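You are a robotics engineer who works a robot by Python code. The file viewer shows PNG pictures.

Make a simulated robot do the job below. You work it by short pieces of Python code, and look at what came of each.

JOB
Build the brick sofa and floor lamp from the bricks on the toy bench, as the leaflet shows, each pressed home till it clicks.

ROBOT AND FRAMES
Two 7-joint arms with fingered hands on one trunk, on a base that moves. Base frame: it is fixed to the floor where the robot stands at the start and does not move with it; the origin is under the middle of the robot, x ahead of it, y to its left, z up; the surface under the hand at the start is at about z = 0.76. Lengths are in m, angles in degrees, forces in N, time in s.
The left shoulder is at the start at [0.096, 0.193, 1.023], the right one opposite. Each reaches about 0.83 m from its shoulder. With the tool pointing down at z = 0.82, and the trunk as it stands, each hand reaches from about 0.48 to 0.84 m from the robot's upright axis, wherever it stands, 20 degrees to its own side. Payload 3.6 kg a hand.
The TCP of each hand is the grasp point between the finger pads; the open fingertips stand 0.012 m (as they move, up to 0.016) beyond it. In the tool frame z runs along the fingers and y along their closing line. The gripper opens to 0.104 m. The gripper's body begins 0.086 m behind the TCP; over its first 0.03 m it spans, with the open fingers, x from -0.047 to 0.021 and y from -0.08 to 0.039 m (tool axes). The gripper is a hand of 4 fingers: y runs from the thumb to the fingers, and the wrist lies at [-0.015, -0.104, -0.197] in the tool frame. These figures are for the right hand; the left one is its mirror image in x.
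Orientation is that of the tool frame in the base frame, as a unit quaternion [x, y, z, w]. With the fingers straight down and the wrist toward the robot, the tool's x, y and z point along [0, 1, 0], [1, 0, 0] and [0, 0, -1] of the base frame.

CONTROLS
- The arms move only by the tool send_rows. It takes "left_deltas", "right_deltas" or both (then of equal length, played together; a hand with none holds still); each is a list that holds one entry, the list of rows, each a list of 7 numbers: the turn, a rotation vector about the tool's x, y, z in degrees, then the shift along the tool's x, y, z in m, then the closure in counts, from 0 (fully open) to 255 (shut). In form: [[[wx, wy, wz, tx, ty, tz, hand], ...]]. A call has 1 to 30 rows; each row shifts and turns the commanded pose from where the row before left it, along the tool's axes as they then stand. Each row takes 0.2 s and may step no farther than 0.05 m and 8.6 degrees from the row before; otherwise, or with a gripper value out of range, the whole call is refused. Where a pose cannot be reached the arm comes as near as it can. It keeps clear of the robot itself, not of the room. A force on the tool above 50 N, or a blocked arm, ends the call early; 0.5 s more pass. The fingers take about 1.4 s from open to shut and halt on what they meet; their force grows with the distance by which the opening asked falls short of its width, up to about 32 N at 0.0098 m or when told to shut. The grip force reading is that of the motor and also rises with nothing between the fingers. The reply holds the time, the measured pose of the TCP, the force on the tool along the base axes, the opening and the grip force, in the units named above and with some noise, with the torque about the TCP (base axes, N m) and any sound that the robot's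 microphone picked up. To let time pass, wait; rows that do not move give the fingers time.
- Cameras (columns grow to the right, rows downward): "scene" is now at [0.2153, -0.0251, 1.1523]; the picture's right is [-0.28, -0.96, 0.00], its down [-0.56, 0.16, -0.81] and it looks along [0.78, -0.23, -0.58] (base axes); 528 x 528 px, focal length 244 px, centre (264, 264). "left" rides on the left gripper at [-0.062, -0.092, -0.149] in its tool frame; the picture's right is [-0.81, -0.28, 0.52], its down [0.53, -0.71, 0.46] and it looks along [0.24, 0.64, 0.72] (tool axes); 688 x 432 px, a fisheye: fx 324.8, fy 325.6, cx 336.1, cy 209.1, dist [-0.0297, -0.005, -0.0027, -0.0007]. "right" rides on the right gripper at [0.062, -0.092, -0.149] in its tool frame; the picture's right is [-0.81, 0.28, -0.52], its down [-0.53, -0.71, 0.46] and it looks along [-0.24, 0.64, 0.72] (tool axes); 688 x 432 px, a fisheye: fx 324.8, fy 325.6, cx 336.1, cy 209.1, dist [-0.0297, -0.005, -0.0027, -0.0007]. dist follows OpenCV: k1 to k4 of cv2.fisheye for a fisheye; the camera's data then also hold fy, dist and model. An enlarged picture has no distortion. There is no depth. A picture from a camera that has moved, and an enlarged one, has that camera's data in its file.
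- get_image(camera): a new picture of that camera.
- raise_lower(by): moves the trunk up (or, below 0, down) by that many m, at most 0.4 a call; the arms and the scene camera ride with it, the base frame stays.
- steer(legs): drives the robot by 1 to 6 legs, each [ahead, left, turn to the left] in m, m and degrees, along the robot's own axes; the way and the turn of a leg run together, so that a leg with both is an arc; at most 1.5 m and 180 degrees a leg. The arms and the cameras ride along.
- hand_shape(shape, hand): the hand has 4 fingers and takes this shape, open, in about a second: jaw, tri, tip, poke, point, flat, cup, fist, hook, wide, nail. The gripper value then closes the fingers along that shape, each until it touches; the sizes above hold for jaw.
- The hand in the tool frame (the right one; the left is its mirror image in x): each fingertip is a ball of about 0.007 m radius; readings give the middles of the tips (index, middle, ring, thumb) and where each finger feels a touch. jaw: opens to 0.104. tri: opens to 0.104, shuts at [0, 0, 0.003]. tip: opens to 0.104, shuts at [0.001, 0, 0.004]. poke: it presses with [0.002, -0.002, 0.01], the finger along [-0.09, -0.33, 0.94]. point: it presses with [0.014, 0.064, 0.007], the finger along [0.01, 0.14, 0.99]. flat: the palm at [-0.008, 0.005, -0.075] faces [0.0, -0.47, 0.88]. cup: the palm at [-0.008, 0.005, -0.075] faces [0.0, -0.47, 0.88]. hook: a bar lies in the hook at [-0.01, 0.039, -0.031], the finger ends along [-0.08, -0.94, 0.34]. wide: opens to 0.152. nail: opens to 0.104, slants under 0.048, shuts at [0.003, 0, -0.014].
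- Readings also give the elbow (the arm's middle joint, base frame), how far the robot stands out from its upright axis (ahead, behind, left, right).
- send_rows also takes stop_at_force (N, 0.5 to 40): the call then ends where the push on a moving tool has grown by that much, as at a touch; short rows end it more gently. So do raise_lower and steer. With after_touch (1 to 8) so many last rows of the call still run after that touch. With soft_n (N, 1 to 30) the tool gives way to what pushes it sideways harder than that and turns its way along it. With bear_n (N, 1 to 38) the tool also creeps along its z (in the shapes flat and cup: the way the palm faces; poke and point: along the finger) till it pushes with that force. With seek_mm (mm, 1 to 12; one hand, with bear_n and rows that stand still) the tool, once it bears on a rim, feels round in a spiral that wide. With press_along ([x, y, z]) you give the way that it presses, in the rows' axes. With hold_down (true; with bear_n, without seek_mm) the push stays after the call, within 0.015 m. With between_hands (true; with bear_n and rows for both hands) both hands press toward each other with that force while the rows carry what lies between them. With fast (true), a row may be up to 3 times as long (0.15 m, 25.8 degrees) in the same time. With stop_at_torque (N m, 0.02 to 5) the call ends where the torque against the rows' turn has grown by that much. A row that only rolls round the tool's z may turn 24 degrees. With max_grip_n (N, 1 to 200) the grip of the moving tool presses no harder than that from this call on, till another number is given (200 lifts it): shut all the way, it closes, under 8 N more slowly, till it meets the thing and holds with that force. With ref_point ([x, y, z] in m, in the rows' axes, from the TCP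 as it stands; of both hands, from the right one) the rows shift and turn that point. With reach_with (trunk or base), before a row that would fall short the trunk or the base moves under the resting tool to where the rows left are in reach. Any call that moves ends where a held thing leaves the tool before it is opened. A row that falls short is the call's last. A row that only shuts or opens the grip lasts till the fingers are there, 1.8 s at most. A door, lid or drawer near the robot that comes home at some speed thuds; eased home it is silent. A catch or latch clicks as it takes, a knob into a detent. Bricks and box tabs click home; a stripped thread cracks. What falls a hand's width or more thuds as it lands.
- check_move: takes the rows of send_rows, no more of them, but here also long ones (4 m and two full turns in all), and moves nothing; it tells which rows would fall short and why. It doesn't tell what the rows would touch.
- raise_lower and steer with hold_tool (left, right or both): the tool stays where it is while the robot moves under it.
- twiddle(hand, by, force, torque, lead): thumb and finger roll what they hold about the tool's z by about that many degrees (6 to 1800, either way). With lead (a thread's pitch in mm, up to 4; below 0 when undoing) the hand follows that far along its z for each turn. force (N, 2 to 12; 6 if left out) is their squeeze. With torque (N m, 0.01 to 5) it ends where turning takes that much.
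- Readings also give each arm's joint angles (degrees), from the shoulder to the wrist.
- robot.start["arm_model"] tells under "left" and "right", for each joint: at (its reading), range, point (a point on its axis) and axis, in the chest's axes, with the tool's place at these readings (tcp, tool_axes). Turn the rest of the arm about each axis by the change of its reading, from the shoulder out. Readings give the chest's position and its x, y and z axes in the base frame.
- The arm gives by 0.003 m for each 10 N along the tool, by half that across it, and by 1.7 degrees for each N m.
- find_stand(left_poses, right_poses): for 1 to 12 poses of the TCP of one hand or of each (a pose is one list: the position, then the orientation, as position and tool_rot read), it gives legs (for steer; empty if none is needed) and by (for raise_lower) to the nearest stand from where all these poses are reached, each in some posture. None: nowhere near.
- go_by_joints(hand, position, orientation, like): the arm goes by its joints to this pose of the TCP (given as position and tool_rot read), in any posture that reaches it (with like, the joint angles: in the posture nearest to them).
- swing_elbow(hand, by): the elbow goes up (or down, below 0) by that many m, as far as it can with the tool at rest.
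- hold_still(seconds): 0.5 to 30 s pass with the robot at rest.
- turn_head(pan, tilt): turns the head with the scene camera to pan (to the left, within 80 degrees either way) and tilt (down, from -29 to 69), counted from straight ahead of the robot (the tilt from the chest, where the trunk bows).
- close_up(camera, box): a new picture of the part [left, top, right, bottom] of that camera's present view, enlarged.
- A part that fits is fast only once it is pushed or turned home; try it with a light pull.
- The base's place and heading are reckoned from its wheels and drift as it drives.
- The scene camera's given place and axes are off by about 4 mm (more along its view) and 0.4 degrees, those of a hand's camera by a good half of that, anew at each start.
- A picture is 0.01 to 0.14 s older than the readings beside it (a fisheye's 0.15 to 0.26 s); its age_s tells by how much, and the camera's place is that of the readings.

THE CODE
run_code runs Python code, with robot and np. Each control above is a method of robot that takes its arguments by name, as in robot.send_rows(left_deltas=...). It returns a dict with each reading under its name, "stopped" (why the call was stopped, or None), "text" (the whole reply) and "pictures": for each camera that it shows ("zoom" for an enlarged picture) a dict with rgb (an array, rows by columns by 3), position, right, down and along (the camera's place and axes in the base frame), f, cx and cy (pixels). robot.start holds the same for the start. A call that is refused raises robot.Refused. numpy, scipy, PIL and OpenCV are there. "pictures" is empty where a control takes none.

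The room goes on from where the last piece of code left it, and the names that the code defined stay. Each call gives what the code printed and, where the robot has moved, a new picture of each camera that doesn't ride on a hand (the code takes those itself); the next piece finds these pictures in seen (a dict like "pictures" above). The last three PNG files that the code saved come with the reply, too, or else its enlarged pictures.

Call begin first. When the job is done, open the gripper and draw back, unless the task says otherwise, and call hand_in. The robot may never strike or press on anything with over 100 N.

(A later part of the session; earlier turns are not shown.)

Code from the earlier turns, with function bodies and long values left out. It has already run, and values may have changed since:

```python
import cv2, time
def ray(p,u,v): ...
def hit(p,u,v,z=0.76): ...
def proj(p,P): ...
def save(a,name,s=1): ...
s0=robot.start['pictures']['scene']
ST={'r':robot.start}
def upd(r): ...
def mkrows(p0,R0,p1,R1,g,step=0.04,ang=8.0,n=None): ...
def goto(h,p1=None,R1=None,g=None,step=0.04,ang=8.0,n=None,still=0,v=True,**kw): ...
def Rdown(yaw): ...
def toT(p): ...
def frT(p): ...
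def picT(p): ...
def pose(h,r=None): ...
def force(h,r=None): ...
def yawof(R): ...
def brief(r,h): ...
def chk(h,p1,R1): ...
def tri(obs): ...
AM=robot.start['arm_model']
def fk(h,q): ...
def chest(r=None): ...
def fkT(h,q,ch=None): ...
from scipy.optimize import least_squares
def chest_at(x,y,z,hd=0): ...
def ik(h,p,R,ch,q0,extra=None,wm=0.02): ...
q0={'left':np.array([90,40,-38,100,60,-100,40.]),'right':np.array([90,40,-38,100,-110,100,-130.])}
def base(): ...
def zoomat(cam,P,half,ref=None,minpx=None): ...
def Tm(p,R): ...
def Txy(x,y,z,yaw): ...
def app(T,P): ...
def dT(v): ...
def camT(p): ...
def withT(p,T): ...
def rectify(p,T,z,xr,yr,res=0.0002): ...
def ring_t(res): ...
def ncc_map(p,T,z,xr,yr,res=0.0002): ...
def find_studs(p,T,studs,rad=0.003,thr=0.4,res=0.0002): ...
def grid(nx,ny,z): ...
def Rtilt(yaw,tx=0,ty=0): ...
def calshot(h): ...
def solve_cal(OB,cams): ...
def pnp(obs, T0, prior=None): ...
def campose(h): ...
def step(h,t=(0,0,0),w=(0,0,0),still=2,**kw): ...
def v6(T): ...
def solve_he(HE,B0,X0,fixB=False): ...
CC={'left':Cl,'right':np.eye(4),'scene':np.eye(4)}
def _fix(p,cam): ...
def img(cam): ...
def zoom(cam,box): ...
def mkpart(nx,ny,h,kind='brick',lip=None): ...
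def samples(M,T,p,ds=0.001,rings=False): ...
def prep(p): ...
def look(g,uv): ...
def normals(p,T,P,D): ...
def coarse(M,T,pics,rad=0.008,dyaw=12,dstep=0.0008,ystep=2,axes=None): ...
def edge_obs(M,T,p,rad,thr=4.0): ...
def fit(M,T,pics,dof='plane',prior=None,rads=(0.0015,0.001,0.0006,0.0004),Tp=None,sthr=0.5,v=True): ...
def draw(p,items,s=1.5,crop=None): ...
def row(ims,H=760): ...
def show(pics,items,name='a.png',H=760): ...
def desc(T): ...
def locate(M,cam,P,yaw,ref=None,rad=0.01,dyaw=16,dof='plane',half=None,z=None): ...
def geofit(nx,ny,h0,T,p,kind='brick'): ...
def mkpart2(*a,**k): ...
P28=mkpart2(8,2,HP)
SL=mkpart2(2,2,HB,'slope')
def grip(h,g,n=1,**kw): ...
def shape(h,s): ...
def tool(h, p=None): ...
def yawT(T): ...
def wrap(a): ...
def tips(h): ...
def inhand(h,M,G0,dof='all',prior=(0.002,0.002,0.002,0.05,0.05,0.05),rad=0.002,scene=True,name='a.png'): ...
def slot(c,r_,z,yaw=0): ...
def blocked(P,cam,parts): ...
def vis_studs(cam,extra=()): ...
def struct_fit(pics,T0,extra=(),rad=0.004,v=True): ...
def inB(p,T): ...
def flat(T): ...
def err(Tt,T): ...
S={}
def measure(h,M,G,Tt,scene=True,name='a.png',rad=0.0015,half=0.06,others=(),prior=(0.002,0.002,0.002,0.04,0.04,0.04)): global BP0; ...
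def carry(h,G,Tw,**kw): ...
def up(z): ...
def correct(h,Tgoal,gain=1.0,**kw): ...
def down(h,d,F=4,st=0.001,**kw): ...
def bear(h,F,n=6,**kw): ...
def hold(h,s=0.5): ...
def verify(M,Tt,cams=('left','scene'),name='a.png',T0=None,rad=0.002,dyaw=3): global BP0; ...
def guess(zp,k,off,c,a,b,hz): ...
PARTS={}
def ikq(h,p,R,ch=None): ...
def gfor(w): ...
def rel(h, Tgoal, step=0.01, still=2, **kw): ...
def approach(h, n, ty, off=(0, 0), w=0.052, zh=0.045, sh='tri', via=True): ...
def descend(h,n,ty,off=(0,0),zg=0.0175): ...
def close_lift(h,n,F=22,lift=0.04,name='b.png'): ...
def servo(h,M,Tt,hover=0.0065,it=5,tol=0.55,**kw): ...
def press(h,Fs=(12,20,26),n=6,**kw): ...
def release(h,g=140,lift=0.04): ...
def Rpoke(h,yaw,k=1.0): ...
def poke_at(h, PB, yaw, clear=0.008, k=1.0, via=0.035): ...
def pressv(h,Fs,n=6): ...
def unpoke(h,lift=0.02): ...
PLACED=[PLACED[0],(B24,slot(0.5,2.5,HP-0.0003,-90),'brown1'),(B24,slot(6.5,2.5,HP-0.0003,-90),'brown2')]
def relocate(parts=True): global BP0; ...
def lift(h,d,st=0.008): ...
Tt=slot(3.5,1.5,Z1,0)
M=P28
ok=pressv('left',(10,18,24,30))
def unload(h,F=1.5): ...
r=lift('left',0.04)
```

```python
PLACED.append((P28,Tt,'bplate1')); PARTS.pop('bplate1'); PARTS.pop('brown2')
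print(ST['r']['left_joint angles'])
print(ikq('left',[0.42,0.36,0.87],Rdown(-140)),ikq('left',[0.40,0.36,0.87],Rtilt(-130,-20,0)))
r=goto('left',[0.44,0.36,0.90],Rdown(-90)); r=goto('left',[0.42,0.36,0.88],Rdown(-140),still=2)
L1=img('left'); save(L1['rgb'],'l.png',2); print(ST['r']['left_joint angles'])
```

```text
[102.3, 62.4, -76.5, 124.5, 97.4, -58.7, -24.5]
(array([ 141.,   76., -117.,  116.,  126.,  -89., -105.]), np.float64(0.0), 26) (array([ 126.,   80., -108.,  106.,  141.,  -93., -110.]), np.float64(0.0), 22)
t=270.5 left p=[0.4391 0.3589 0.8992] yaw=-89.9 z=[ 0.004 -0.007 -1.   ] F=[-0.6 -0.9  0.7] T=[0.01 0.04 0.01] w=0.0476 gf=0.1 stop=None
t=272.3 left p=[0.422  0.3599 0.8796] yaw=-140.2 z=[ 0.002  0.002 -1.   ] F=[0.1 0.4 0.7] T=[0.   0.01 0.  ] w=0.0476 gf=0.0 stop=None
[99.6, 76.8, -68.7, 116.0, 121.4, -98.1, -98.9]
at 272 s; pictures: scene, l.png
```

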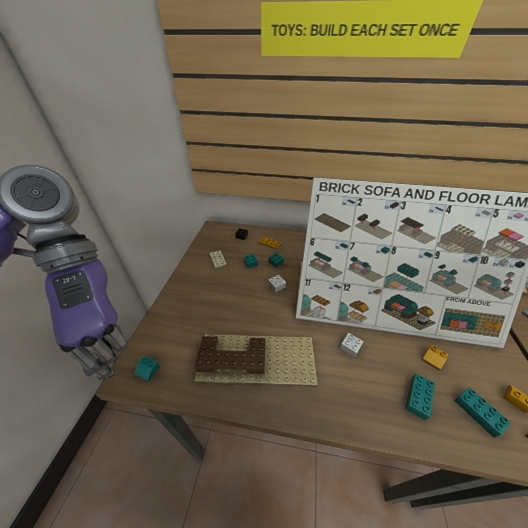

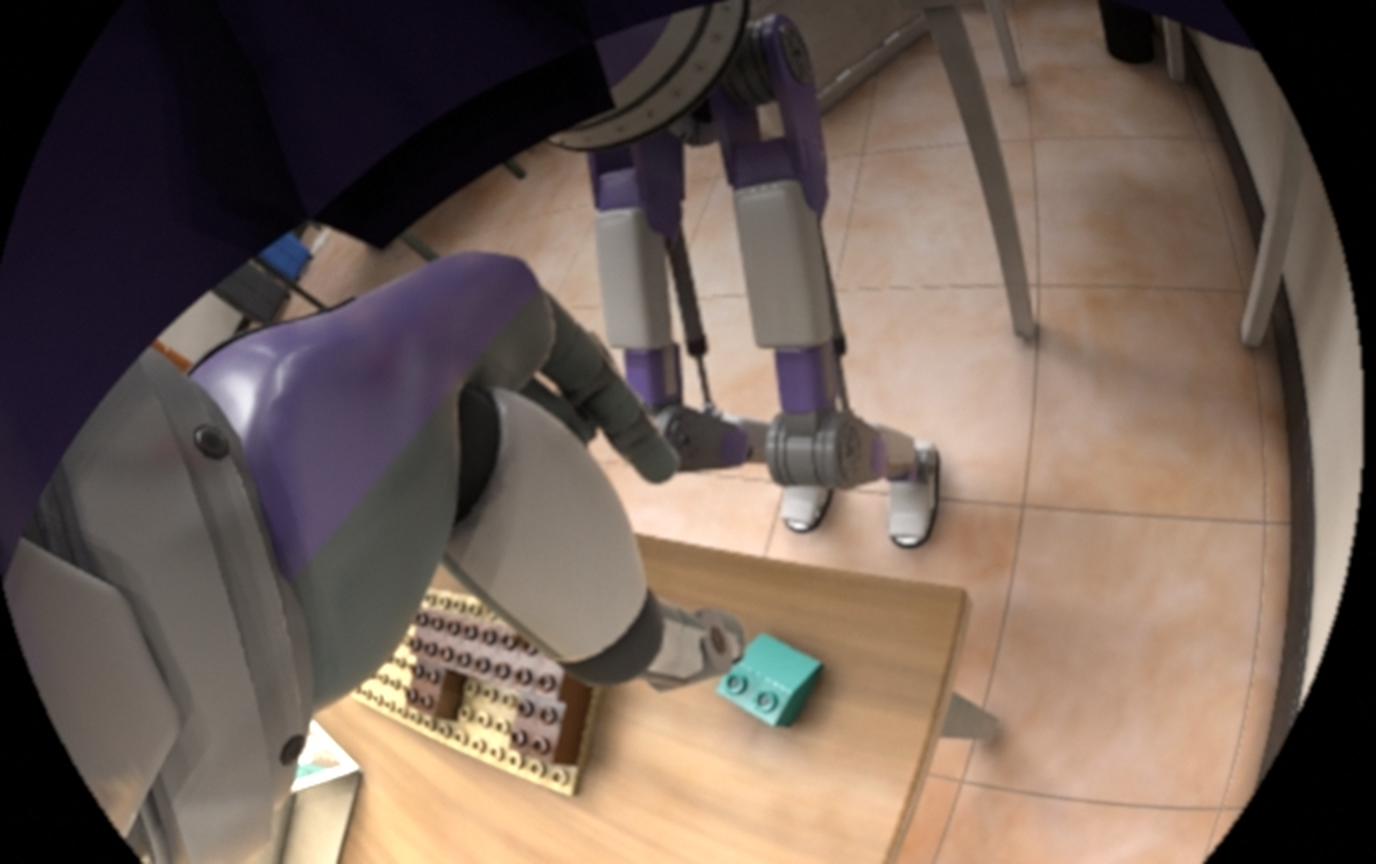

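```python
def hitY(p,u,v,Y):
    d=ray(p,u,v); o=p['position']; return o+d*(Y-o[1])/d[1]
b=base(); print(b,L1['position'])
for n,uv,Y in [('waist',(600,150),b[1]),('waist2',(560,140),b[1]),('waist3',(660,125),b[1]+0.05),('kneeL',(800,470),b[1]+0.09),('thigh',(770,200),b[1]+0.09),('hip',(780,50),b[1]+0.12)]:
    print(n,hitY(L1,uv[0]/2,uv[1]/2,Y)-[b[0],b[1],0])
print('toe',hit(L1,908/2,545/2,0)-[b[0],b[1],0],hit(L1,803/2,528/2,0)-[b[0],b[1],0])
r=goto('left',[0.46,0.36,0.90],Rdown(-80)); r=goto('left',[0.68,0.30,0.90],Rdown(-50),still=2)
L2=img('left'); save(L2['rgb'],'l.png',2)
def armspheres(h,q,ch=None):
    P,R,pts,axs=fkT(h,q,ch); sx=1 if h=='left' else -1
    sh,el,wr=pts[1],pts[3],pts[5]; u=(wr-pts[4]); u/=np.linalg.norm(u); ax=axs[4]*np.sign(axs[4]@u); w0=pts[4]+ax*((wr-pts[4])@ax)
    C=[sh+(el-sh)*0.35,sh+(el-sh)*0.7,el,pts[4],w0-ax*0.125,w0-ax*0.09,wr+axs[5]*0.018,wr-axs[5]*0.018]
    Rr=[0.07,0.055,0.055,0.045,0.062,0.068,0.043,0.043]
    for c,r_ in [((0.015,-0.088,-0.145),0.042),((-0.066,-0.097,-0.16),0.024),((0.012,-0.055,-0.112),0.038),((0.012,-0.015,-0.095),0.035),((0.012,0.015,-0.075),0.033),((0.0,-0.05,-0.06),0.022),((0.008,0.035,-0.035),0.022)]:
        C.append(P+R@np.array([c[0]*sx,c[1],c[2]])); Rr.append(r_)
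    return np.array(C),np.array(Rr)
r=upd(robot.turn_head(pan=25,tilt=25)); s=img('scene')
def drawarm(s,h,k=2):
    im=cv2.resize(s['rgb'],None,fx=k,fy=k); C,Rr=armspheres(h,ST['r'][h+'_joint angles'])
    for c,r_ in zip(C,Rr):
        d=c-s['position']; D=np.linalg.norm(d); d/=D; a=np.cross(d,[0,0,1.]); a/=np.linalg.norm(a); b=np.cross(d,a); th=np.linspace(0,2*np.pi,40)
        if d@s['along']<0.4: continue
        rr=r_*np.sqrt(max(1-(r_/D)**2,0)); pts=c-d*r_*r_/D+rr*(np.cos(th)[:,None]*a+np.sin(th)[:,None]*b)
        cv2.polylines(im,[(proj(s,pts)*k).astype(np.int32)],True,(255,255,0),1)
    return im
save(drawarm(s,'left'),'a.png')
```

```text
[ 0.0914  0.0767 -0.2   ] [0.4547 0.4674 1.0296]
waist [-0.0152 -0.      0.7798]
waist2 [ 0.0128 -0.      0.8207]
waist3 [-0.0439  0.05    0.7696]
kneeL [0.1357 0.09   0.436 ]
thigh [-0.0663  0.09    0.6364]
hip [-0.1873  0.12    0.7349]
toe [0.0834 0.1058 0.    ] [ 0.0785 -0.0937  0.    ]
t=274.4 left p=[0.4596 0.361  0.9002] yaw=-79.4 z=[-0.011  0.003 -1.   ] F=[ 0.3  0.3 -0.1] T=[0.   0.02 0.02] w=0.0476 gf=0.1 stop=None
t=276.2 left p=[0.68   0.2975 0.9006] yaw=-50.5 z=[ 0.003  0.002 -1.   ] F=[-0.2  0.  -0.8] T=[-0.01 -0.    0.04] w=0.0476 gf=0.1 stop=None
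at 277 s; pictures: scene, l.png, a.png
```

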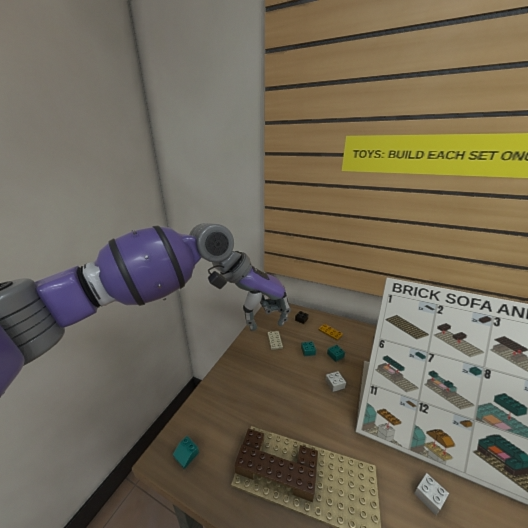

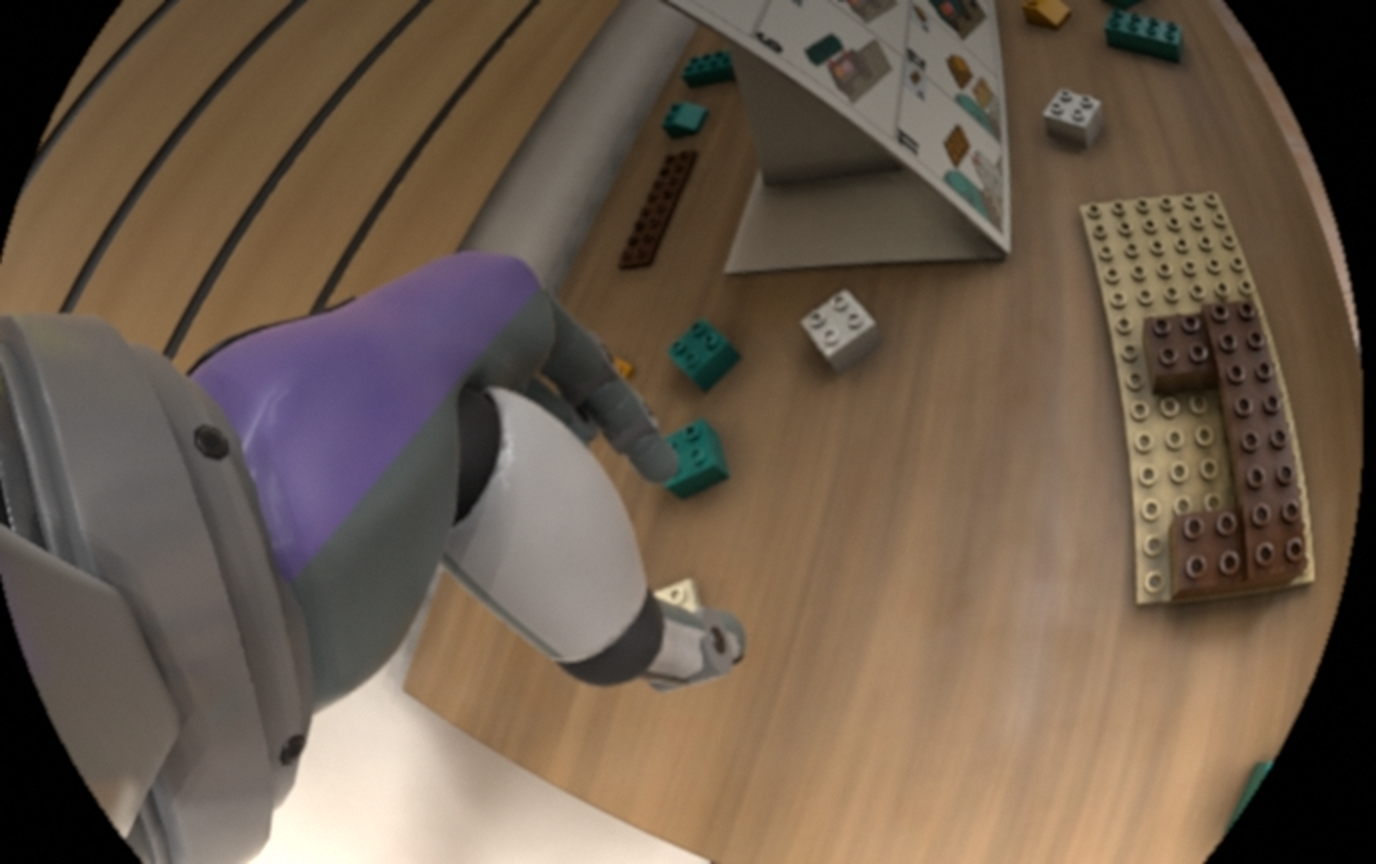

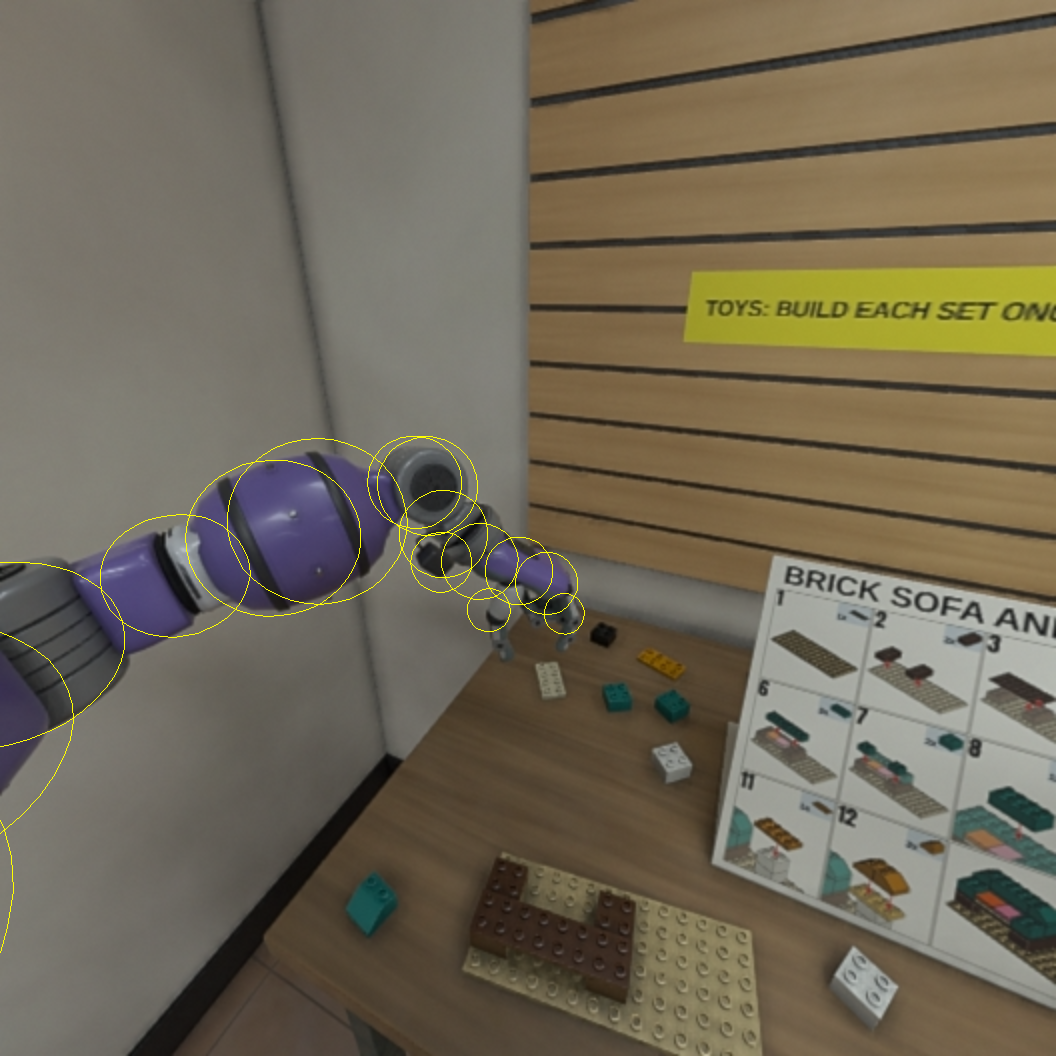

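```python
s0T=picT(s0); s0T=withT(s0T,camT(s0T)@CC['scene'])
print('sign',tri([(s0T,211,68),(s,342,171)]),tri([(s0T,208.5,30),(s,346,136)]),'slat corner',tri([(s0T,165,180),(s,265,268.5)]))
print('rib foot',hit(L2,765/2,183/2,0.763),hit(L2,897/2,170/2,0.763),'foot corner',hit(L2,725/2,273/2,0.762),hit(L2,1008/2,255/2,0.762))
Yr=hit(L2,765/2,183/2,0.763)[1]; print('rib top',hitY(L2,730/2,48/2,Yr))
print('leaflet top left',tri([(s,774/2,556/2),(s0T,246,147)]), 'table back',hit(L2,560/2,290/2),hit(L2,690/2,40/2))
c=hit(L2,660/2,205/2,0.767); T,za=locate(P28,'left',c,-89,L2,rad=0.008,dyaw=8); PARTS['bplate2']=(P28,T)
c=hit(L2,685/2,118/2,0.772); T,zb=locate(SL,'left',c,180,L2,rad=0.008,dyaw=30); PARTS['tslope2']=(SL,T)
save(row([draw(za,[PARTS['bplate2']]),draw(zb,[PARTS['tslope2']])]),'a.png')
```

```text
sign (array([0.9337, 0.2215, 1.1999]), [np.float64(0.0045), np.float64(0.0045)]) (array([0.9397, 0.2221, 1.277 ]), [np.float64(0.0017), np.float64(0.0017)]) slat corner (array([0.9675, 0.4506, 0.8692]), [np.float64(0.0145), np.float64(0.0145)])
rib foot [ 0.8035 -0.0041  0.763 ] [0.6988 0.0007 0.763 ] foot corner [0.8128 0.0819 0.762 ] [0.621 0.081 0.762]
rib top [ 0.7682 -0.0041  0.882 ]
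leaflet top left (array([0.7505, 0.0862, 1.0306]), [np.float64(0.0031), np.float64(0.0031)]) table back [0.9809 0.0779 0.76  ] [ 0.9809 -0.3022  0.76  ]
  fit inl/edges/studs [(399, 471, 7)]
   xyz=[0.8988 0.0024 0.7597] rpy=[  0.    0.  -89.8] 22.1
  fit inl/edges/studs [(123, 229, 1)]
   xyz=[ 0.9096 -0.1094  0.7597] rpy=[  0.    0.  177.3] 24.5
at 277 s; pictures: a.png
```

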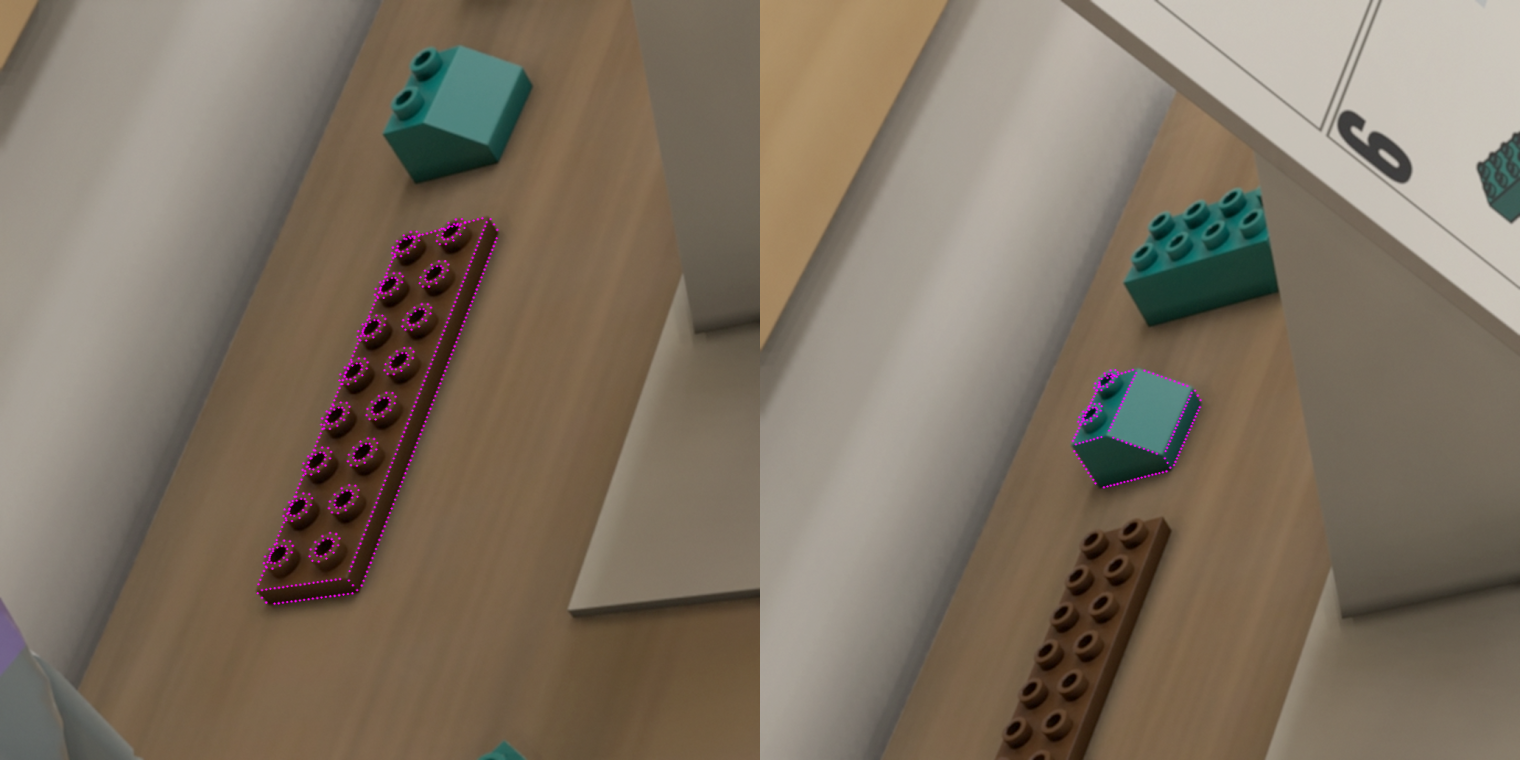

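```python
def lineY(obs):
    A=[];b=[]
    for p,u,v in obs:
        d=ray(p,u,v); n=np.array([d[2],-d[0]]); n/=np.linalg.norm(n); A.append(n); b.append(n@p['position'][[0,2]])
    x=np.linalg.lstsq(np.array(A),np.array(b),rcond=None)[0]; return x,(np.array(A)@x-b).round(4)
print('slat bottom',lineY([(L2,462/2,245/2),(L2,615/2,5/2),(s,265,268.5),(s,381,302.5)]))
r=goto('left',[0.68,0.30,1.04],Rdown(-40),still=2)
L3=img('left'); s=img('scene'); save(L3['rgb'],'l.png',2); save(s['rgb'],'a.png',2)
```

```text
slat bottom (array([0.873 , 0.9164]), array([-0.004 , -0.0005,  0.0136, -0.0092]))
t=278.6 left p=[0.6809 0.3016 1.042 ] yaw=-40.1 z=[ 0.004 -0.002 -1.   ] F=[-0.2 -0.3 -0.6] T=[ 0.    0.04 -0.02] w=0.0476 gf=0.0 stop=None
at 279 s; pictures: scene, l.png, a.png
```

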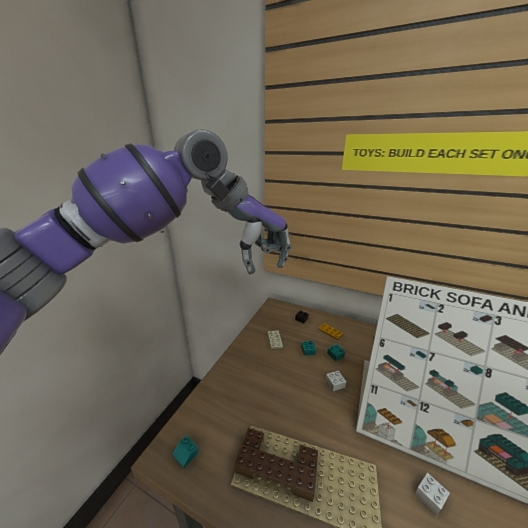

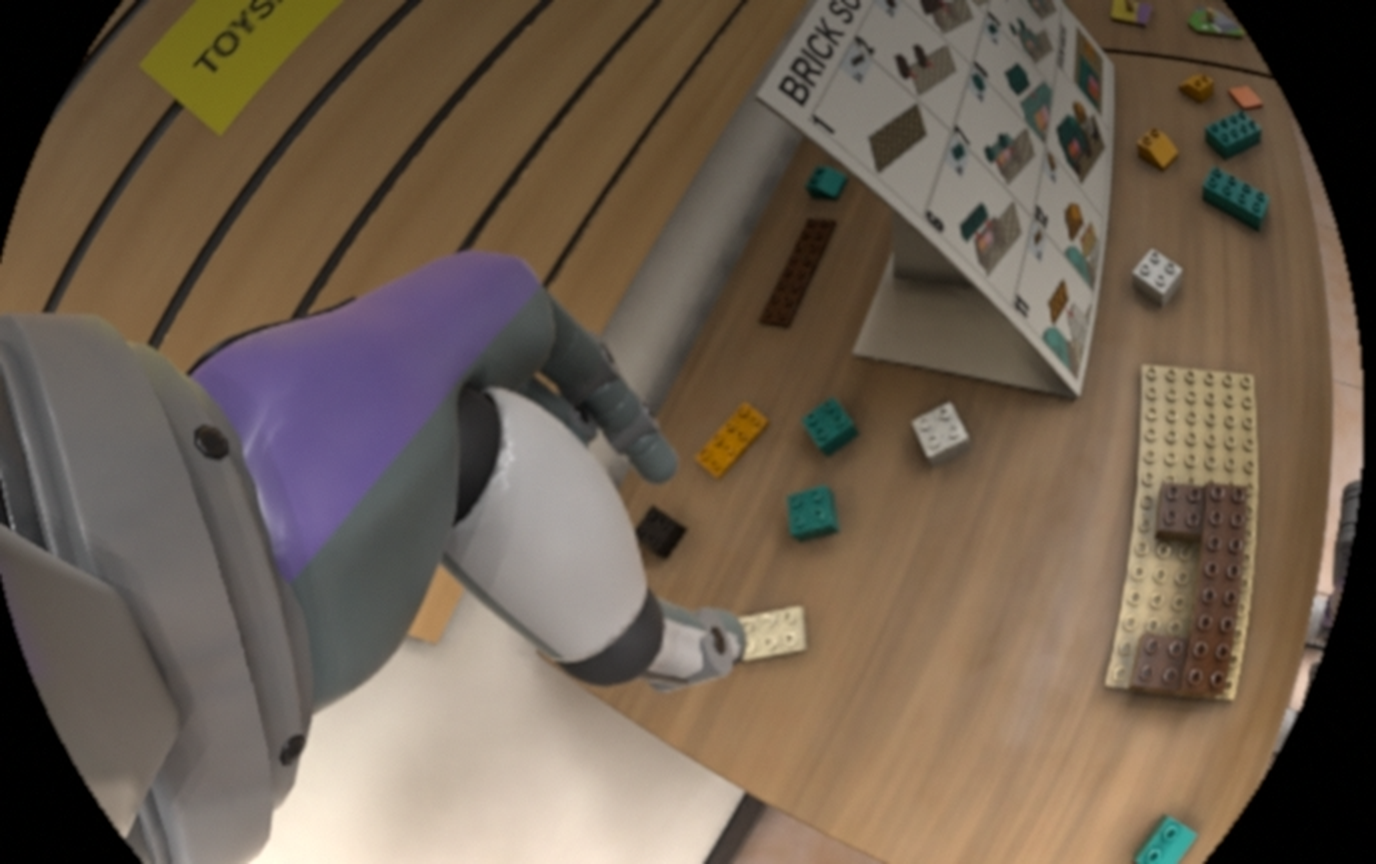

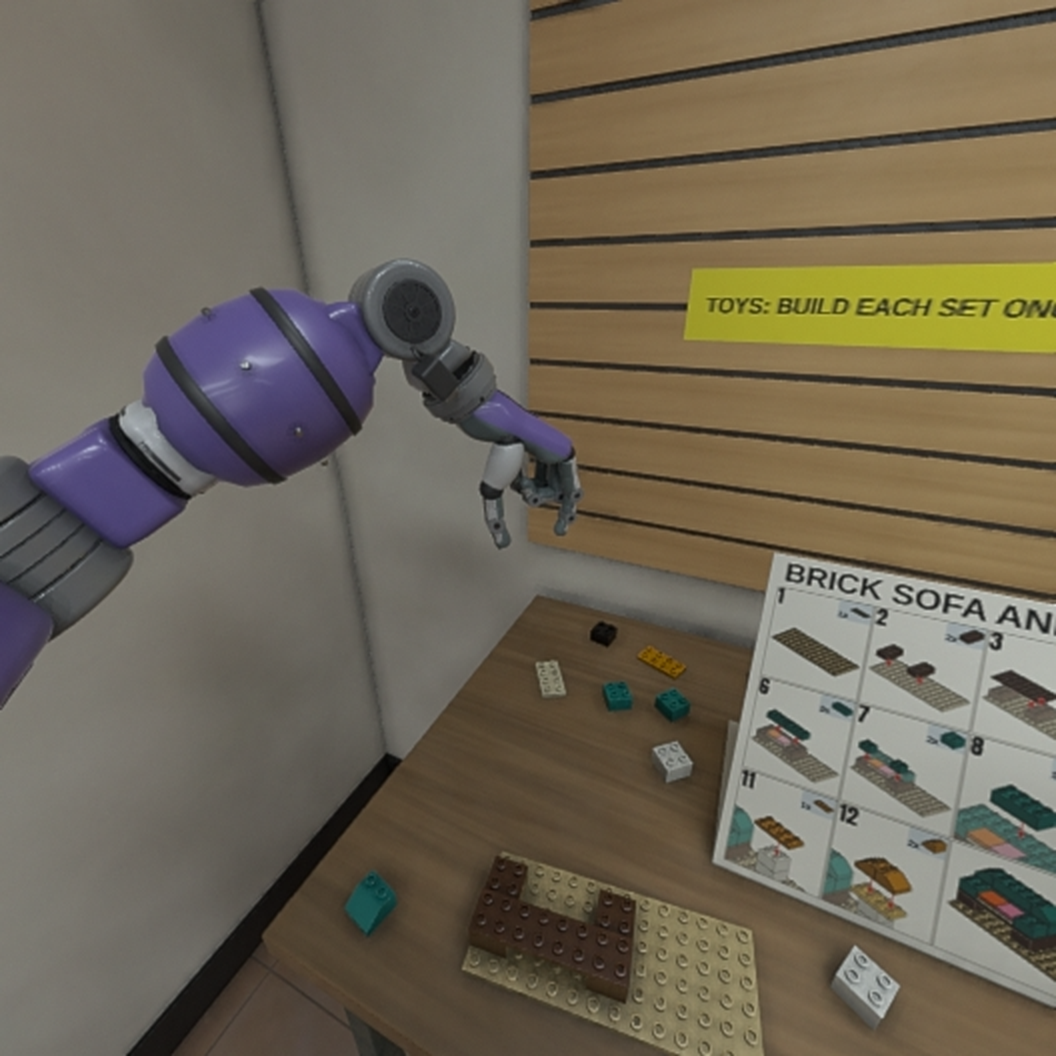

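```python
print('sign',tri([(L3,220/2,135/2),(s,685/2,340/2)]),tri([(L3,140/2,66/2),(s,692/2,269/2)]))
print('slat corner',tri([(L3,437/2,644/2),(s,530/2,543/2)]))
print('leaflet top',tri([(L3,756/2,96/2),(s,774/2,553/2)]),'bottom',tri([(L3,1080/2,394/2),(s,713/2,861/2)]))
print(hit(s,537/2,596/2))
```

```text
sign (array([0.9802, 0.2253, 1.2   ]), [np.float64(0.0009), np.float64(0.0009)]) (array([0.976 , 0.2268, 1.2788]), [np.float64(0.0009), np.float64(0.0009)])
slat corner (array([0.998, 0.451, 0.848]), [np.float64(0.0004), np.float64(0.0004)])
leaflet top (array([0.7684, 0.0835, 1.0255]), [np.float64(0.0006), np.float64(0.0006)]) bottom (array([0.6171, 0.0828, 0.7703]), [np.float64(0.0004), np.float64(0.0004)])
[0.9697 0.4229 0.76  ]
at 279 s; pictures: none, as the robot has not moved
```

```python
def sd_poly(P2,poly):
    poly=np.array(poly); n=len(poly); dm=np.full(len(P2),9.0); inside=np.ones(len(P2),bool)
    for i in range(n):
        a,b=poly[i],poly[(i+1)%n]; e=b-a; w=P2-a; t=np.clip(w@e/(e@e),0,1); dm=np.minimum(dm,np.linalg.norm(w-t[:,None]*e,axis=1)); inside&=(e[0]*w[:,1]-e[1]*w[:,0])>=0
    return np.where(inside,-dm,dm)
def sd_prism(P,poly,y0,y1):
    d=sd_poly(P[:,[0,2]],poly); dy=np.maximum(y0-P[:,1],P[:,1]-y1)
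    return np.minimum(np.maximum(d,dy),0)+np.hypot(np.maximum(d,0),np.maximum(dy,0))
def env(P):
    return np.stack([sd_prism(P,[(0.615,0.76),(0.626,0.76),(0.776,1.024),(0.768,1.029)],-0.347,0.085),
        sd_prism(P,[(0.62,0.76),(0.806,0.76),(0.745,0.97)],-0.265,0.002), 0.98-P[:,0],
        sd_prism(P,[(0.40,0.70),(1.0,0.70),(1.0,0.765),(0.40,0.765)],-2,0.425)],1)
def armspheres(h,q,ch=None,fkr=None):
    P,R,pts,axs=fkr or fkT(h,q,ch); sx=1 if h=='left' else -1
    sh,el,wr=pts[1],pts[3],pts[5]; u=(wr-pts[4]); u/=np.linalg.norm(u); ax=axs[4]*np.sign(axs[4]@u); w0=pts[4]+ax*((wr-pts[4])@ax)
    C=[sh+(el-sh)*0.35,sh+(el-sh)*0.7,el,pts[4],w0-ax*0.125,w0-ax*0.092,wr+axs[5]*0.018,wr-axs[5]*0.018]
    Rr=[0.07,0.055,0.055,0.045,0.061,0.064,0.042,0.042]
    for c,r_ in [((0.015,-0.088,-0.145),0.040),((-0.066,-0.097,-0.16),0.022),((0.012,-0.055,-0.112),0.038),((0.012,-0.015,-0.095),0.035),((0.012,0.015,-0.075),0.033),((0.0,-0.05,-0.06),0.022),((0.008,0.035,-0.035),0.022)]:
        C.append(P+R@np.array([c[0]*sx,c[1],c[2]])); Rr.append(r_)
    return np.array(C),np.array(Rr)
def bodyspheres(ch):
    c,C=ch; L=[(0,0,-0.12),(0,0.06,-0.12),(0,-0.06,-0.12),(0,0,-0.24),(0,0,-0.36),(-0.02,0.1,-0.47),(-0.02,-0.1,-0.47),(0.02,0.19,0),(0.02,-0.19,0),(0.05,0,0.2)]
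    return np.array(L)@C.T+c,np.array([0.125,0.125,0.125,0.13,0.13,0.09,0.09,0.09,0.09,0.11])
def clear(h,q,ch=None):
    C,Rr=armspheres(h,q,ch); d=env(C)-Rr[:,None]; d[8:,3]+=0.02; i,j=np.unravel_index(d.argmin(),d.shape)
    return round(float(d.min()),3),['up1','up2','elbow','fore','bulb1','bulb2','wr1','wr2','flange','cam','h1','h2','h3','thumb','fing'][i],['leaf','wedge','wall','table'][j]
def plan(h,P,ori,tries=10,want=0.04,xmax=0.33,seed=0,fixed=None,zmin=0.98):
    # ori(Rm)-> residuals on orientation
    rg=np.array(AM[h]['range']); rng=np.random.default_rng(seed); sols=[]
    lo=np.r_[rg[:,0]+4,0.05,-0.16,zmin,-35]; hi=np.r_[rg[:,1]-4,xmax,0.22,1.30,35]; lo[3]=14
    if fixed is not None: lo[7:]=np.array(fixed)-1e-6; hi[7:]=np.array(fixed)+1e-6
    def f(x):
        ch=chest_at(x[7],x[8],x[9],x[10]); fr=fkT(h,x[:7],ch); C,Rr=armspheres(h,None,None,fr); d=env(C)-Rr[:,None]; d[8:,3]+=0.025
        Cb,Rb=bodyspheres(ch); db=env(Cb)-Rb[:,None]
        mg=np.minimum(x[:7]-rg[:,0],rg[:,1]-x[:7])
        return np.r_[(fr[0]-P)*300,ori(fr[1]),np.maximum(0,want-d).ravel()*30,np.maximum(0,0.04-db).ravel()*100,np.maximum(0,20-mg)*0.01,x[10]*0.003,(x[7]-0.2)*0.5]
    for t in range(tries):
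        x0=np.r_[q0[h]+rng.normal(0,35,7),0.28,(0.15 if h=='left' else -0.1),rng.uniform(1.0,1.25),rng.uniform(-20,20)]
        s=least_squares(f,np.clip(x0,lo+1e-7,hi-1e-7),bounds=(lo,hi),x_scale=np.r_[[30]*7,.1,.1,.1,20],max_nfev=40); sols.append((s.cost,s.x))
    sols.sort(key=lambda a:a[0])
    for c,x in sols[:2]:
        ch=chest_at(*x[7:]); p,R,_,_=fkT(h,x[:7],ch)
        print(f'  cost {c:.2f} q',x[:7].round(0),'stand',x[7:].round(2),'err',round(np.linalg.norm(p-P),4),'y',R[:,1].round(2),'z',R[:,2].round(2),clear(h,x[:7],ch))
    return sols[0][1]
def ori_pinch(yaw,wt=2.0,wr=0.6):
    a=np.array([np.cos(np.radians(yaw)),np.sin(np.radians(yaw)),0]); b=np.array([-a[1],a[0],0])
    return lambda R:np.r_[(R[:,1]@b)*10,R[2,1]*wt,(R[:,2]@b)*wr,min(0,R[:,1]@a)*10,max(0,R[2,2]+0.5)*10]
t0=time.time()
print('plate, straight'); xp=plan('left',np.array([0.899,0.002,0.779]),ori_pinch(-90,10,10),5)
print('slope, left'); xs=plan('left',np.array([0.9096,-0.109,0.776]),ori_pinch(-92),6)
print(time.time()-t0)
```

```text
plate, straight
  cost 0.23 q [ 69.  52. -40.  84.  92. -71. -61.] stand [  0.32  -0.11   1.13 -14.74] err 0.0003 y [ 0.02 -1.    0.  ] z [ 0.04 -0.   -1.  ] (0.025, 'wr2', 'wall')
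  cost 50.13 q [ 99.  43. -90. 108.  28. -43. 122.] stand [ 0.33  0.07  1.09 -7.71] err 0.0002 y [ 0.98  0.13 -0.13] z [ 0.01 -0.72 -0.7 ] (0.026, 'fing', 'table')
slope, left
  cost 0.06 q [ 87.  29. -47.  89.  63. -72. -31.] stand [  0.32   0.07   1.07 -23.48] err 0.0 y [-0.04 -1.   -0.02] z [ 0.2   0.02 -0.98] (0.033, 'wr2', 'wall')
  cost 0.06 q [ 69.  44. -26. 101.  63. -76. -32.] stand [  0.31   0.04   1.07 -35.  ] err 0.0 y [-0.04 -1.   -0.04] z [ 0.2   0.03 -0.98] (0.033, 'cam', 'wedge')
6.469547271728516
at 279 s; pictures: none, as the robot has not moved
```

```python
print('teal3 left'); x1=plan('left',np.array([0.906,-0.192,0.776]),ori_pinch(-92),6)
print('teal3 right'); x2=plan('right',np.array([0.906,-0.192,0.776]),ori_pinch(88),8)
for yw in (30,60,90,120):
    print('pink right',yw); x3=plan('right',np.array([0.868,-0.305,0.771]),ori_pinch(yw,8,4),6)
```

```text
teal3 left
  cost 0.06 q [ 94.  33. -57.  81.  66. -65. -23.] stand [  0.31   0.08   1.07 -34.99] err 0.0 y [-0.04 -1.   -0.04] z [ 0.19  0.03 -0.98] (0.032, 'cam', 'wedge')
  cost 0.06 q [ 85.  35. -54.  87.  62. -64. -22.] stand [  0.33   0.06   1.1  -34.09] err 0.0 y [-0.04 -1.   -0.04] z [ 0.19  0.03 -0.98] (0.032, 'cam', 'wedge')
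teal3 right
  cost 0.15 q [ 65.  77. -48. 101. -60.  41. 112.] stand [ 0.33 -0.14  1.09 25.05] err 0.0001 y [0.03 0.97 0.25] z [ 0.12  0.24 -0.96] (0.034, 'bulb2', 'leaf')
  cost 2.30 q [ 118.   57. -143.   99. -124.   30. -168.] stand [ 0.33 -0.16  1.22 34.97] err 0.0007 y [ 0.16  0.91 -0.39] z [ 0.25 -0.42 -0.87] (0.008, 'cam', 'wedge')
pink right 30
  cost 0.77 q [ -16.  109.   38.  113.  -87.   32. -158.] stand [ 0.3  -0.16  1.02 12.03] err 0.0003 y [ 0.86  0.51 -0.03] z [-0.14  0.17 -0.98] (0.016, 'cam', 'leaf')
  cost 0.77 q [  90.   75.  -65.  112. -101.   48. -159.] stand [ 0.32 -0.16  1.05 11.46] err 0.0003 y [ 0.86  0.51 -0.03] z [-0.14  0.17 -0.98] (0.016, 'cam', 'leaf')
pink right 60
  cost 0.61 q [  23.   99.  -51.  108. -127.   -4. -159.] stand [ 0.33 -0.16  1.18 34.99] err 0.0004 y [0.5  0.87 0.06] z [ 0.08  0.02 -1.  ] (0.009, 'cam', 'leaf')
  cost 0.63 q [ -15.  133.   -3.  112. -105.  -13. -161.] stand [ 0.33 -0.16  1.1  15.96] err 0.0009 y [0.5  0.87 0.06] z [ 0.07  0.02 -1.  ] (0.01, 'cam', 'leaf')
pink right 90
  cost 36.80 q [  79.   30.  -26.   57. -112.   92.  -80.] stand [ 0.24 -0.12  1.11  2.11] err 0.0007 y [-0.02 -0.4  -0.92] z [ 0.06  0.92 -0.4 ] (-0.014, 'fing', 'table')
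  cost 36.80 q [  77.   39.  -37.   68. -100.   86.  -71.] stand [ 0.25 -0.14  1.1   3.53] err 0.0007 y [-0.02 -0.4  -0.92] z [ 0.06  0.92 -0.4 ] (-0.014, 'fing', 'table')
pink right 120
  cost 37.79 q [  84.   28.  -34.   50. -108.   95. -103.] stand [ 0.26 -0.15  1.11  2.93] err 0.0008 y [ 0.23 -0.36 -0.91] z [-0.29  0.86 -0.41] (-0.013, 'fing', 'table')
  cost 37.79 q [  81.   25.  -41.   32. -104.   85. -113.] stand [ 0.26 -0.16  1.17  5.52] err 0.0008 y [ 0.23 -0.36 -0.91] z [-0.29  0.86 -0.41] (-0.013, 'fing', 'table')
at 279 s; pictures: none, as the robot has not moved
```

```python
def sweep(h,P,R,ch,qs,n=7):
    out=[]
    for ez in np.linspace(-0.10,0.12,n):
        sh=fkT(h,qs,ch)[2][1]
        q,e,m=ik(h,np.array(P),R,ch,qs,extra=lambda P_,R_,pts,axs:np.array([(pts[3][2]-sh[2]-ez)*5]))
        out.append(f"ez{fkT(h,q,ch)[2][3][2]:.2f} e{e*1000:.0f} m{m:.0f} {clear(h,q,ch)}")
    print('\n'.join('     '+o for o in out))
qs=np.array([88,35,-55,85,64,-65,-25.])
for st in [(0.315,0.06,1.08,-32),(0.33,0.04,1.06,-34)]:
    ch=chest_at(*st); Cb,Rb=bodyspheres(ch); print(st,(env(Cb)-Rb[:,None]).min(0))
    for n,P,R in [('plate',(0.899,0.002,0.779),Rtilt(-90,0,3)),('slope',(0.9096,-0.109,0.776),Rtilt(-92,0,10)),('teal3',(0.906,-0.192,0.776),Rtilt(-92,0,10))]:
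        print('  ',n,R.as_matrix()[:,2].round(2)); sweep('left',P,R,ch,qs,5)
```

```text
(0.315, 0.06, 1.08, -32) [0.1855 0.2294 0.3664 0.0458]
   plate [ 0.05  0.   -1.  ]
     ez0.97 e0 m43 (0.019, 'wr2', 'wall')
     ez1.02 e0 m43 (0.019, 'wr2', 'wall')
     ez1.08 e0 m28 (0.02, 'wr2', 'wall')
     ez1.13 e0 m0 (0.023, 'wr2', 'wall')
     ez1.13 e0 m0 (0.023, 'wr2', 'wall')
   slope [ 0.17 -0.01 -0.98]
     ez0.97 e0 m50 (0.027, 'wr2', 'wall')
     ez1.02 e0 m50 (0.027, 'wr2', 'wall')
     ez1.08 e0 m31 (0.027, 'wr2', 'wall')
     ez1.13 e0 m8 (0.028, 'wr2', 'wall')
     ez1.15 e0 m0 (0.03, 'wr2', 'wall')
   teal3 [ 0.17 -0.01 -0.98]
     ez0.97 e0 m60 (0.03, 'wr2', 'wall')
     ez1.02 e0 m54 (0.03, 'wr2', 'wall')
     ez1.08 e0 m31 (0.029, 'bulb1', 'leaf')
     ez1.13 e0 m9 (0.027, 'bulb1', 'leaf')
     ez1.15 e0 m0 (0.027, 'bulb1', 'leaf')
(0.33, 0.04, 1.06, -34) [0.1483 0.1884 0.3478 0.0236]
   plate [ 0.05  0.   -1.  ]
     ez0.95 e0 m35 (0.019, 'wr2', 'wall')
     ez1.00 e0 m35 (0.019, 'wr2', 'wall')
     ez1.06 e0 m26 (0.02, 'wr2', 'wall')
     ez1.09 e0 m0 (0.021, 'wr2', 'wall')
     ez1.09 e0 m0 (0.021, 'wr2', 'wall')
   slope [ 0.17 -0.01 -0.98]
     ez0.95 e0 m40 (0.027, 'wr2', 'wall')
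     ez1.00 e0 m40 (0.027, 'wr2', 'wall')
     ez1.06 e0 m34 (0.027, 'wr2', 'wall')
     ez1.11 e0 m10 (0.027, 'wr2', 'wall')
     ez1.14 e0 m0 (0.027, 'wr2', 'wall')
   teal3 [ 0.17 -0.01 -0.98]
     ez0.95 e0 m49 (0.03, 'wr2', 'wall')
     ez1.00 e0 m49 (0.03, 'wr2', 'wall')
     ez1.06 e0 m36 (0.03, 'wr2', 'wall')
     ez1.11 e0 m15 (0.03, 'wr2', 'wall')
     ez1.15 e0 m0 (0.031, 'wr2', 'wall')
at 279 s; pictures: none, as the robot has not moved
```

```python
def drive_to(x,y,hd,**kw):
    b=base(); a=np.radians(b[2]); d=np.array([x-b[0],y-b[1]]); legs=[]
    f=float(d@[np.cos(a),np.sin(a)]); l=float(d@[-np.sin(a),np.cos(a)])
    if np.hypot(f,l)>0.004: legs.append([f,l,0])
    if abs(hd-b[2])>0.7: legs.append([0,0,float(hd-b[2])])
    if not legs: return ST['r']
    r=upd(robot.steer(legs=legs,**kw)); print('base',base(),r['stopped'],r['stands out'])
    for l in r['text'].split('\n'):
        if not l.startswith(('clock','left_','right_','trunk travel','robot x','stands out','chest','head pan','left joints allow','right joints allow')): print('   >',l)
    return r
def status():
    for h in ('left','right'): print('  ',h,pose(h)[0],ST['r'][h+'_joint angles'],clear(h,ST['r'][h+'_joint angles']))
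    Cb,Rb=bodyspheres(chest()); print('   body',(env(Cb)-Rb[:,None]).min(0),chest()[0])
r=goto('left',[0.70,0.36,0.96],Rdown(-65))
r=drive_to(0.20,0.065,-20,hold_tool='left'); status()
r=upd(robot.turn_head(pan=20,tilt=45))
```

```text
t=279.9 left p=[0.699  0.3582 0.9576] yaw=-64.9 z=[-0.004  0.    -1.   ] F=[-0.4  0.3  0.1] T=[ 0.   -0.03  0.04] w=0.0476 gf=0.0 stop=None
base [  0.1963   0.0691 -20.2   ] None [0.431, 0.278, 0.607, 0.546]
   left [0.6982 0.3589 0.9587] [98.8, 108.3, -63.1, 106.0, 126.2, -66.8, -51.0] (0.223, 'fing', 'leaf')
   right [ 0.3831 -0.4767  1.1187] [84.4, 117.3, -21.7, 116.9, -79.2, 79.0, -146.2] (0.379, 'up1', 'table')
   body [0.32   0.3353 0.4696 0.1687] [0.2595 0.0463 1.1105]
at 287 s; pictures: scene
```

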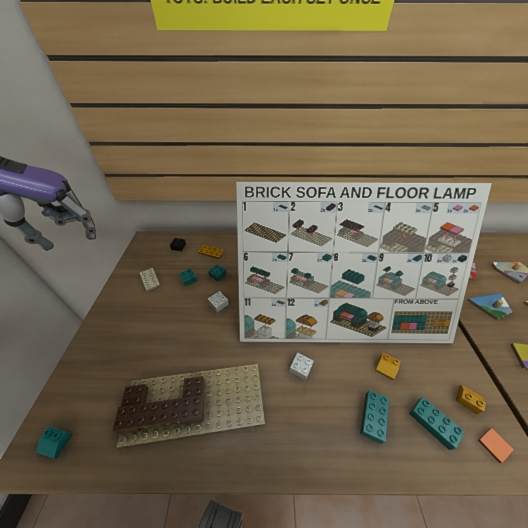

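```python
r=goto('left',[0.76,0.28,0.95],Rdown(-75))
r=drive_to(0.30,0.06,-32,hold_tool='left'); status()
r=upd(robot.turn_head(pan=32,tilt=69)); a=img('scene'); L=img('left')
r=upd(robot.turn_head(pan=45,tilt=35))
save(row([a['rgb'],L['rgb']],700),'a.png')
```

```text
t=287.9 left p=[0.7609 0.2795 0.9514] yaw=-74.6 z=[ 0.     0.004 -1.   ] F=[0.  0.  0.8] T=[-0.   -0.02 -0.03] w=0.0476 gf=0.0 stop=None
base [  0.3022   0.0604 -31.9   ] None [0.431, 0.278, 0.587, 0.546]
   left [0.7615 0.2767 0.9507] [102.8, 128.4, -72.6, 121.6, 131.9, -61.8, -57.5] (0.14, 'fing', 'leaf')
   right [ 0.3678 -0.5117  1.1198] [84.4, 117.3, -21.6, 116.9, -79.2, 79.1, -146.3] (0.356, 'up1', 'table')
   body [0.2159 0.2577 0.3857 0.079 ] [0.3572 0.0255 1.11  ]
at 295 s; pictures: scene, a.png
```

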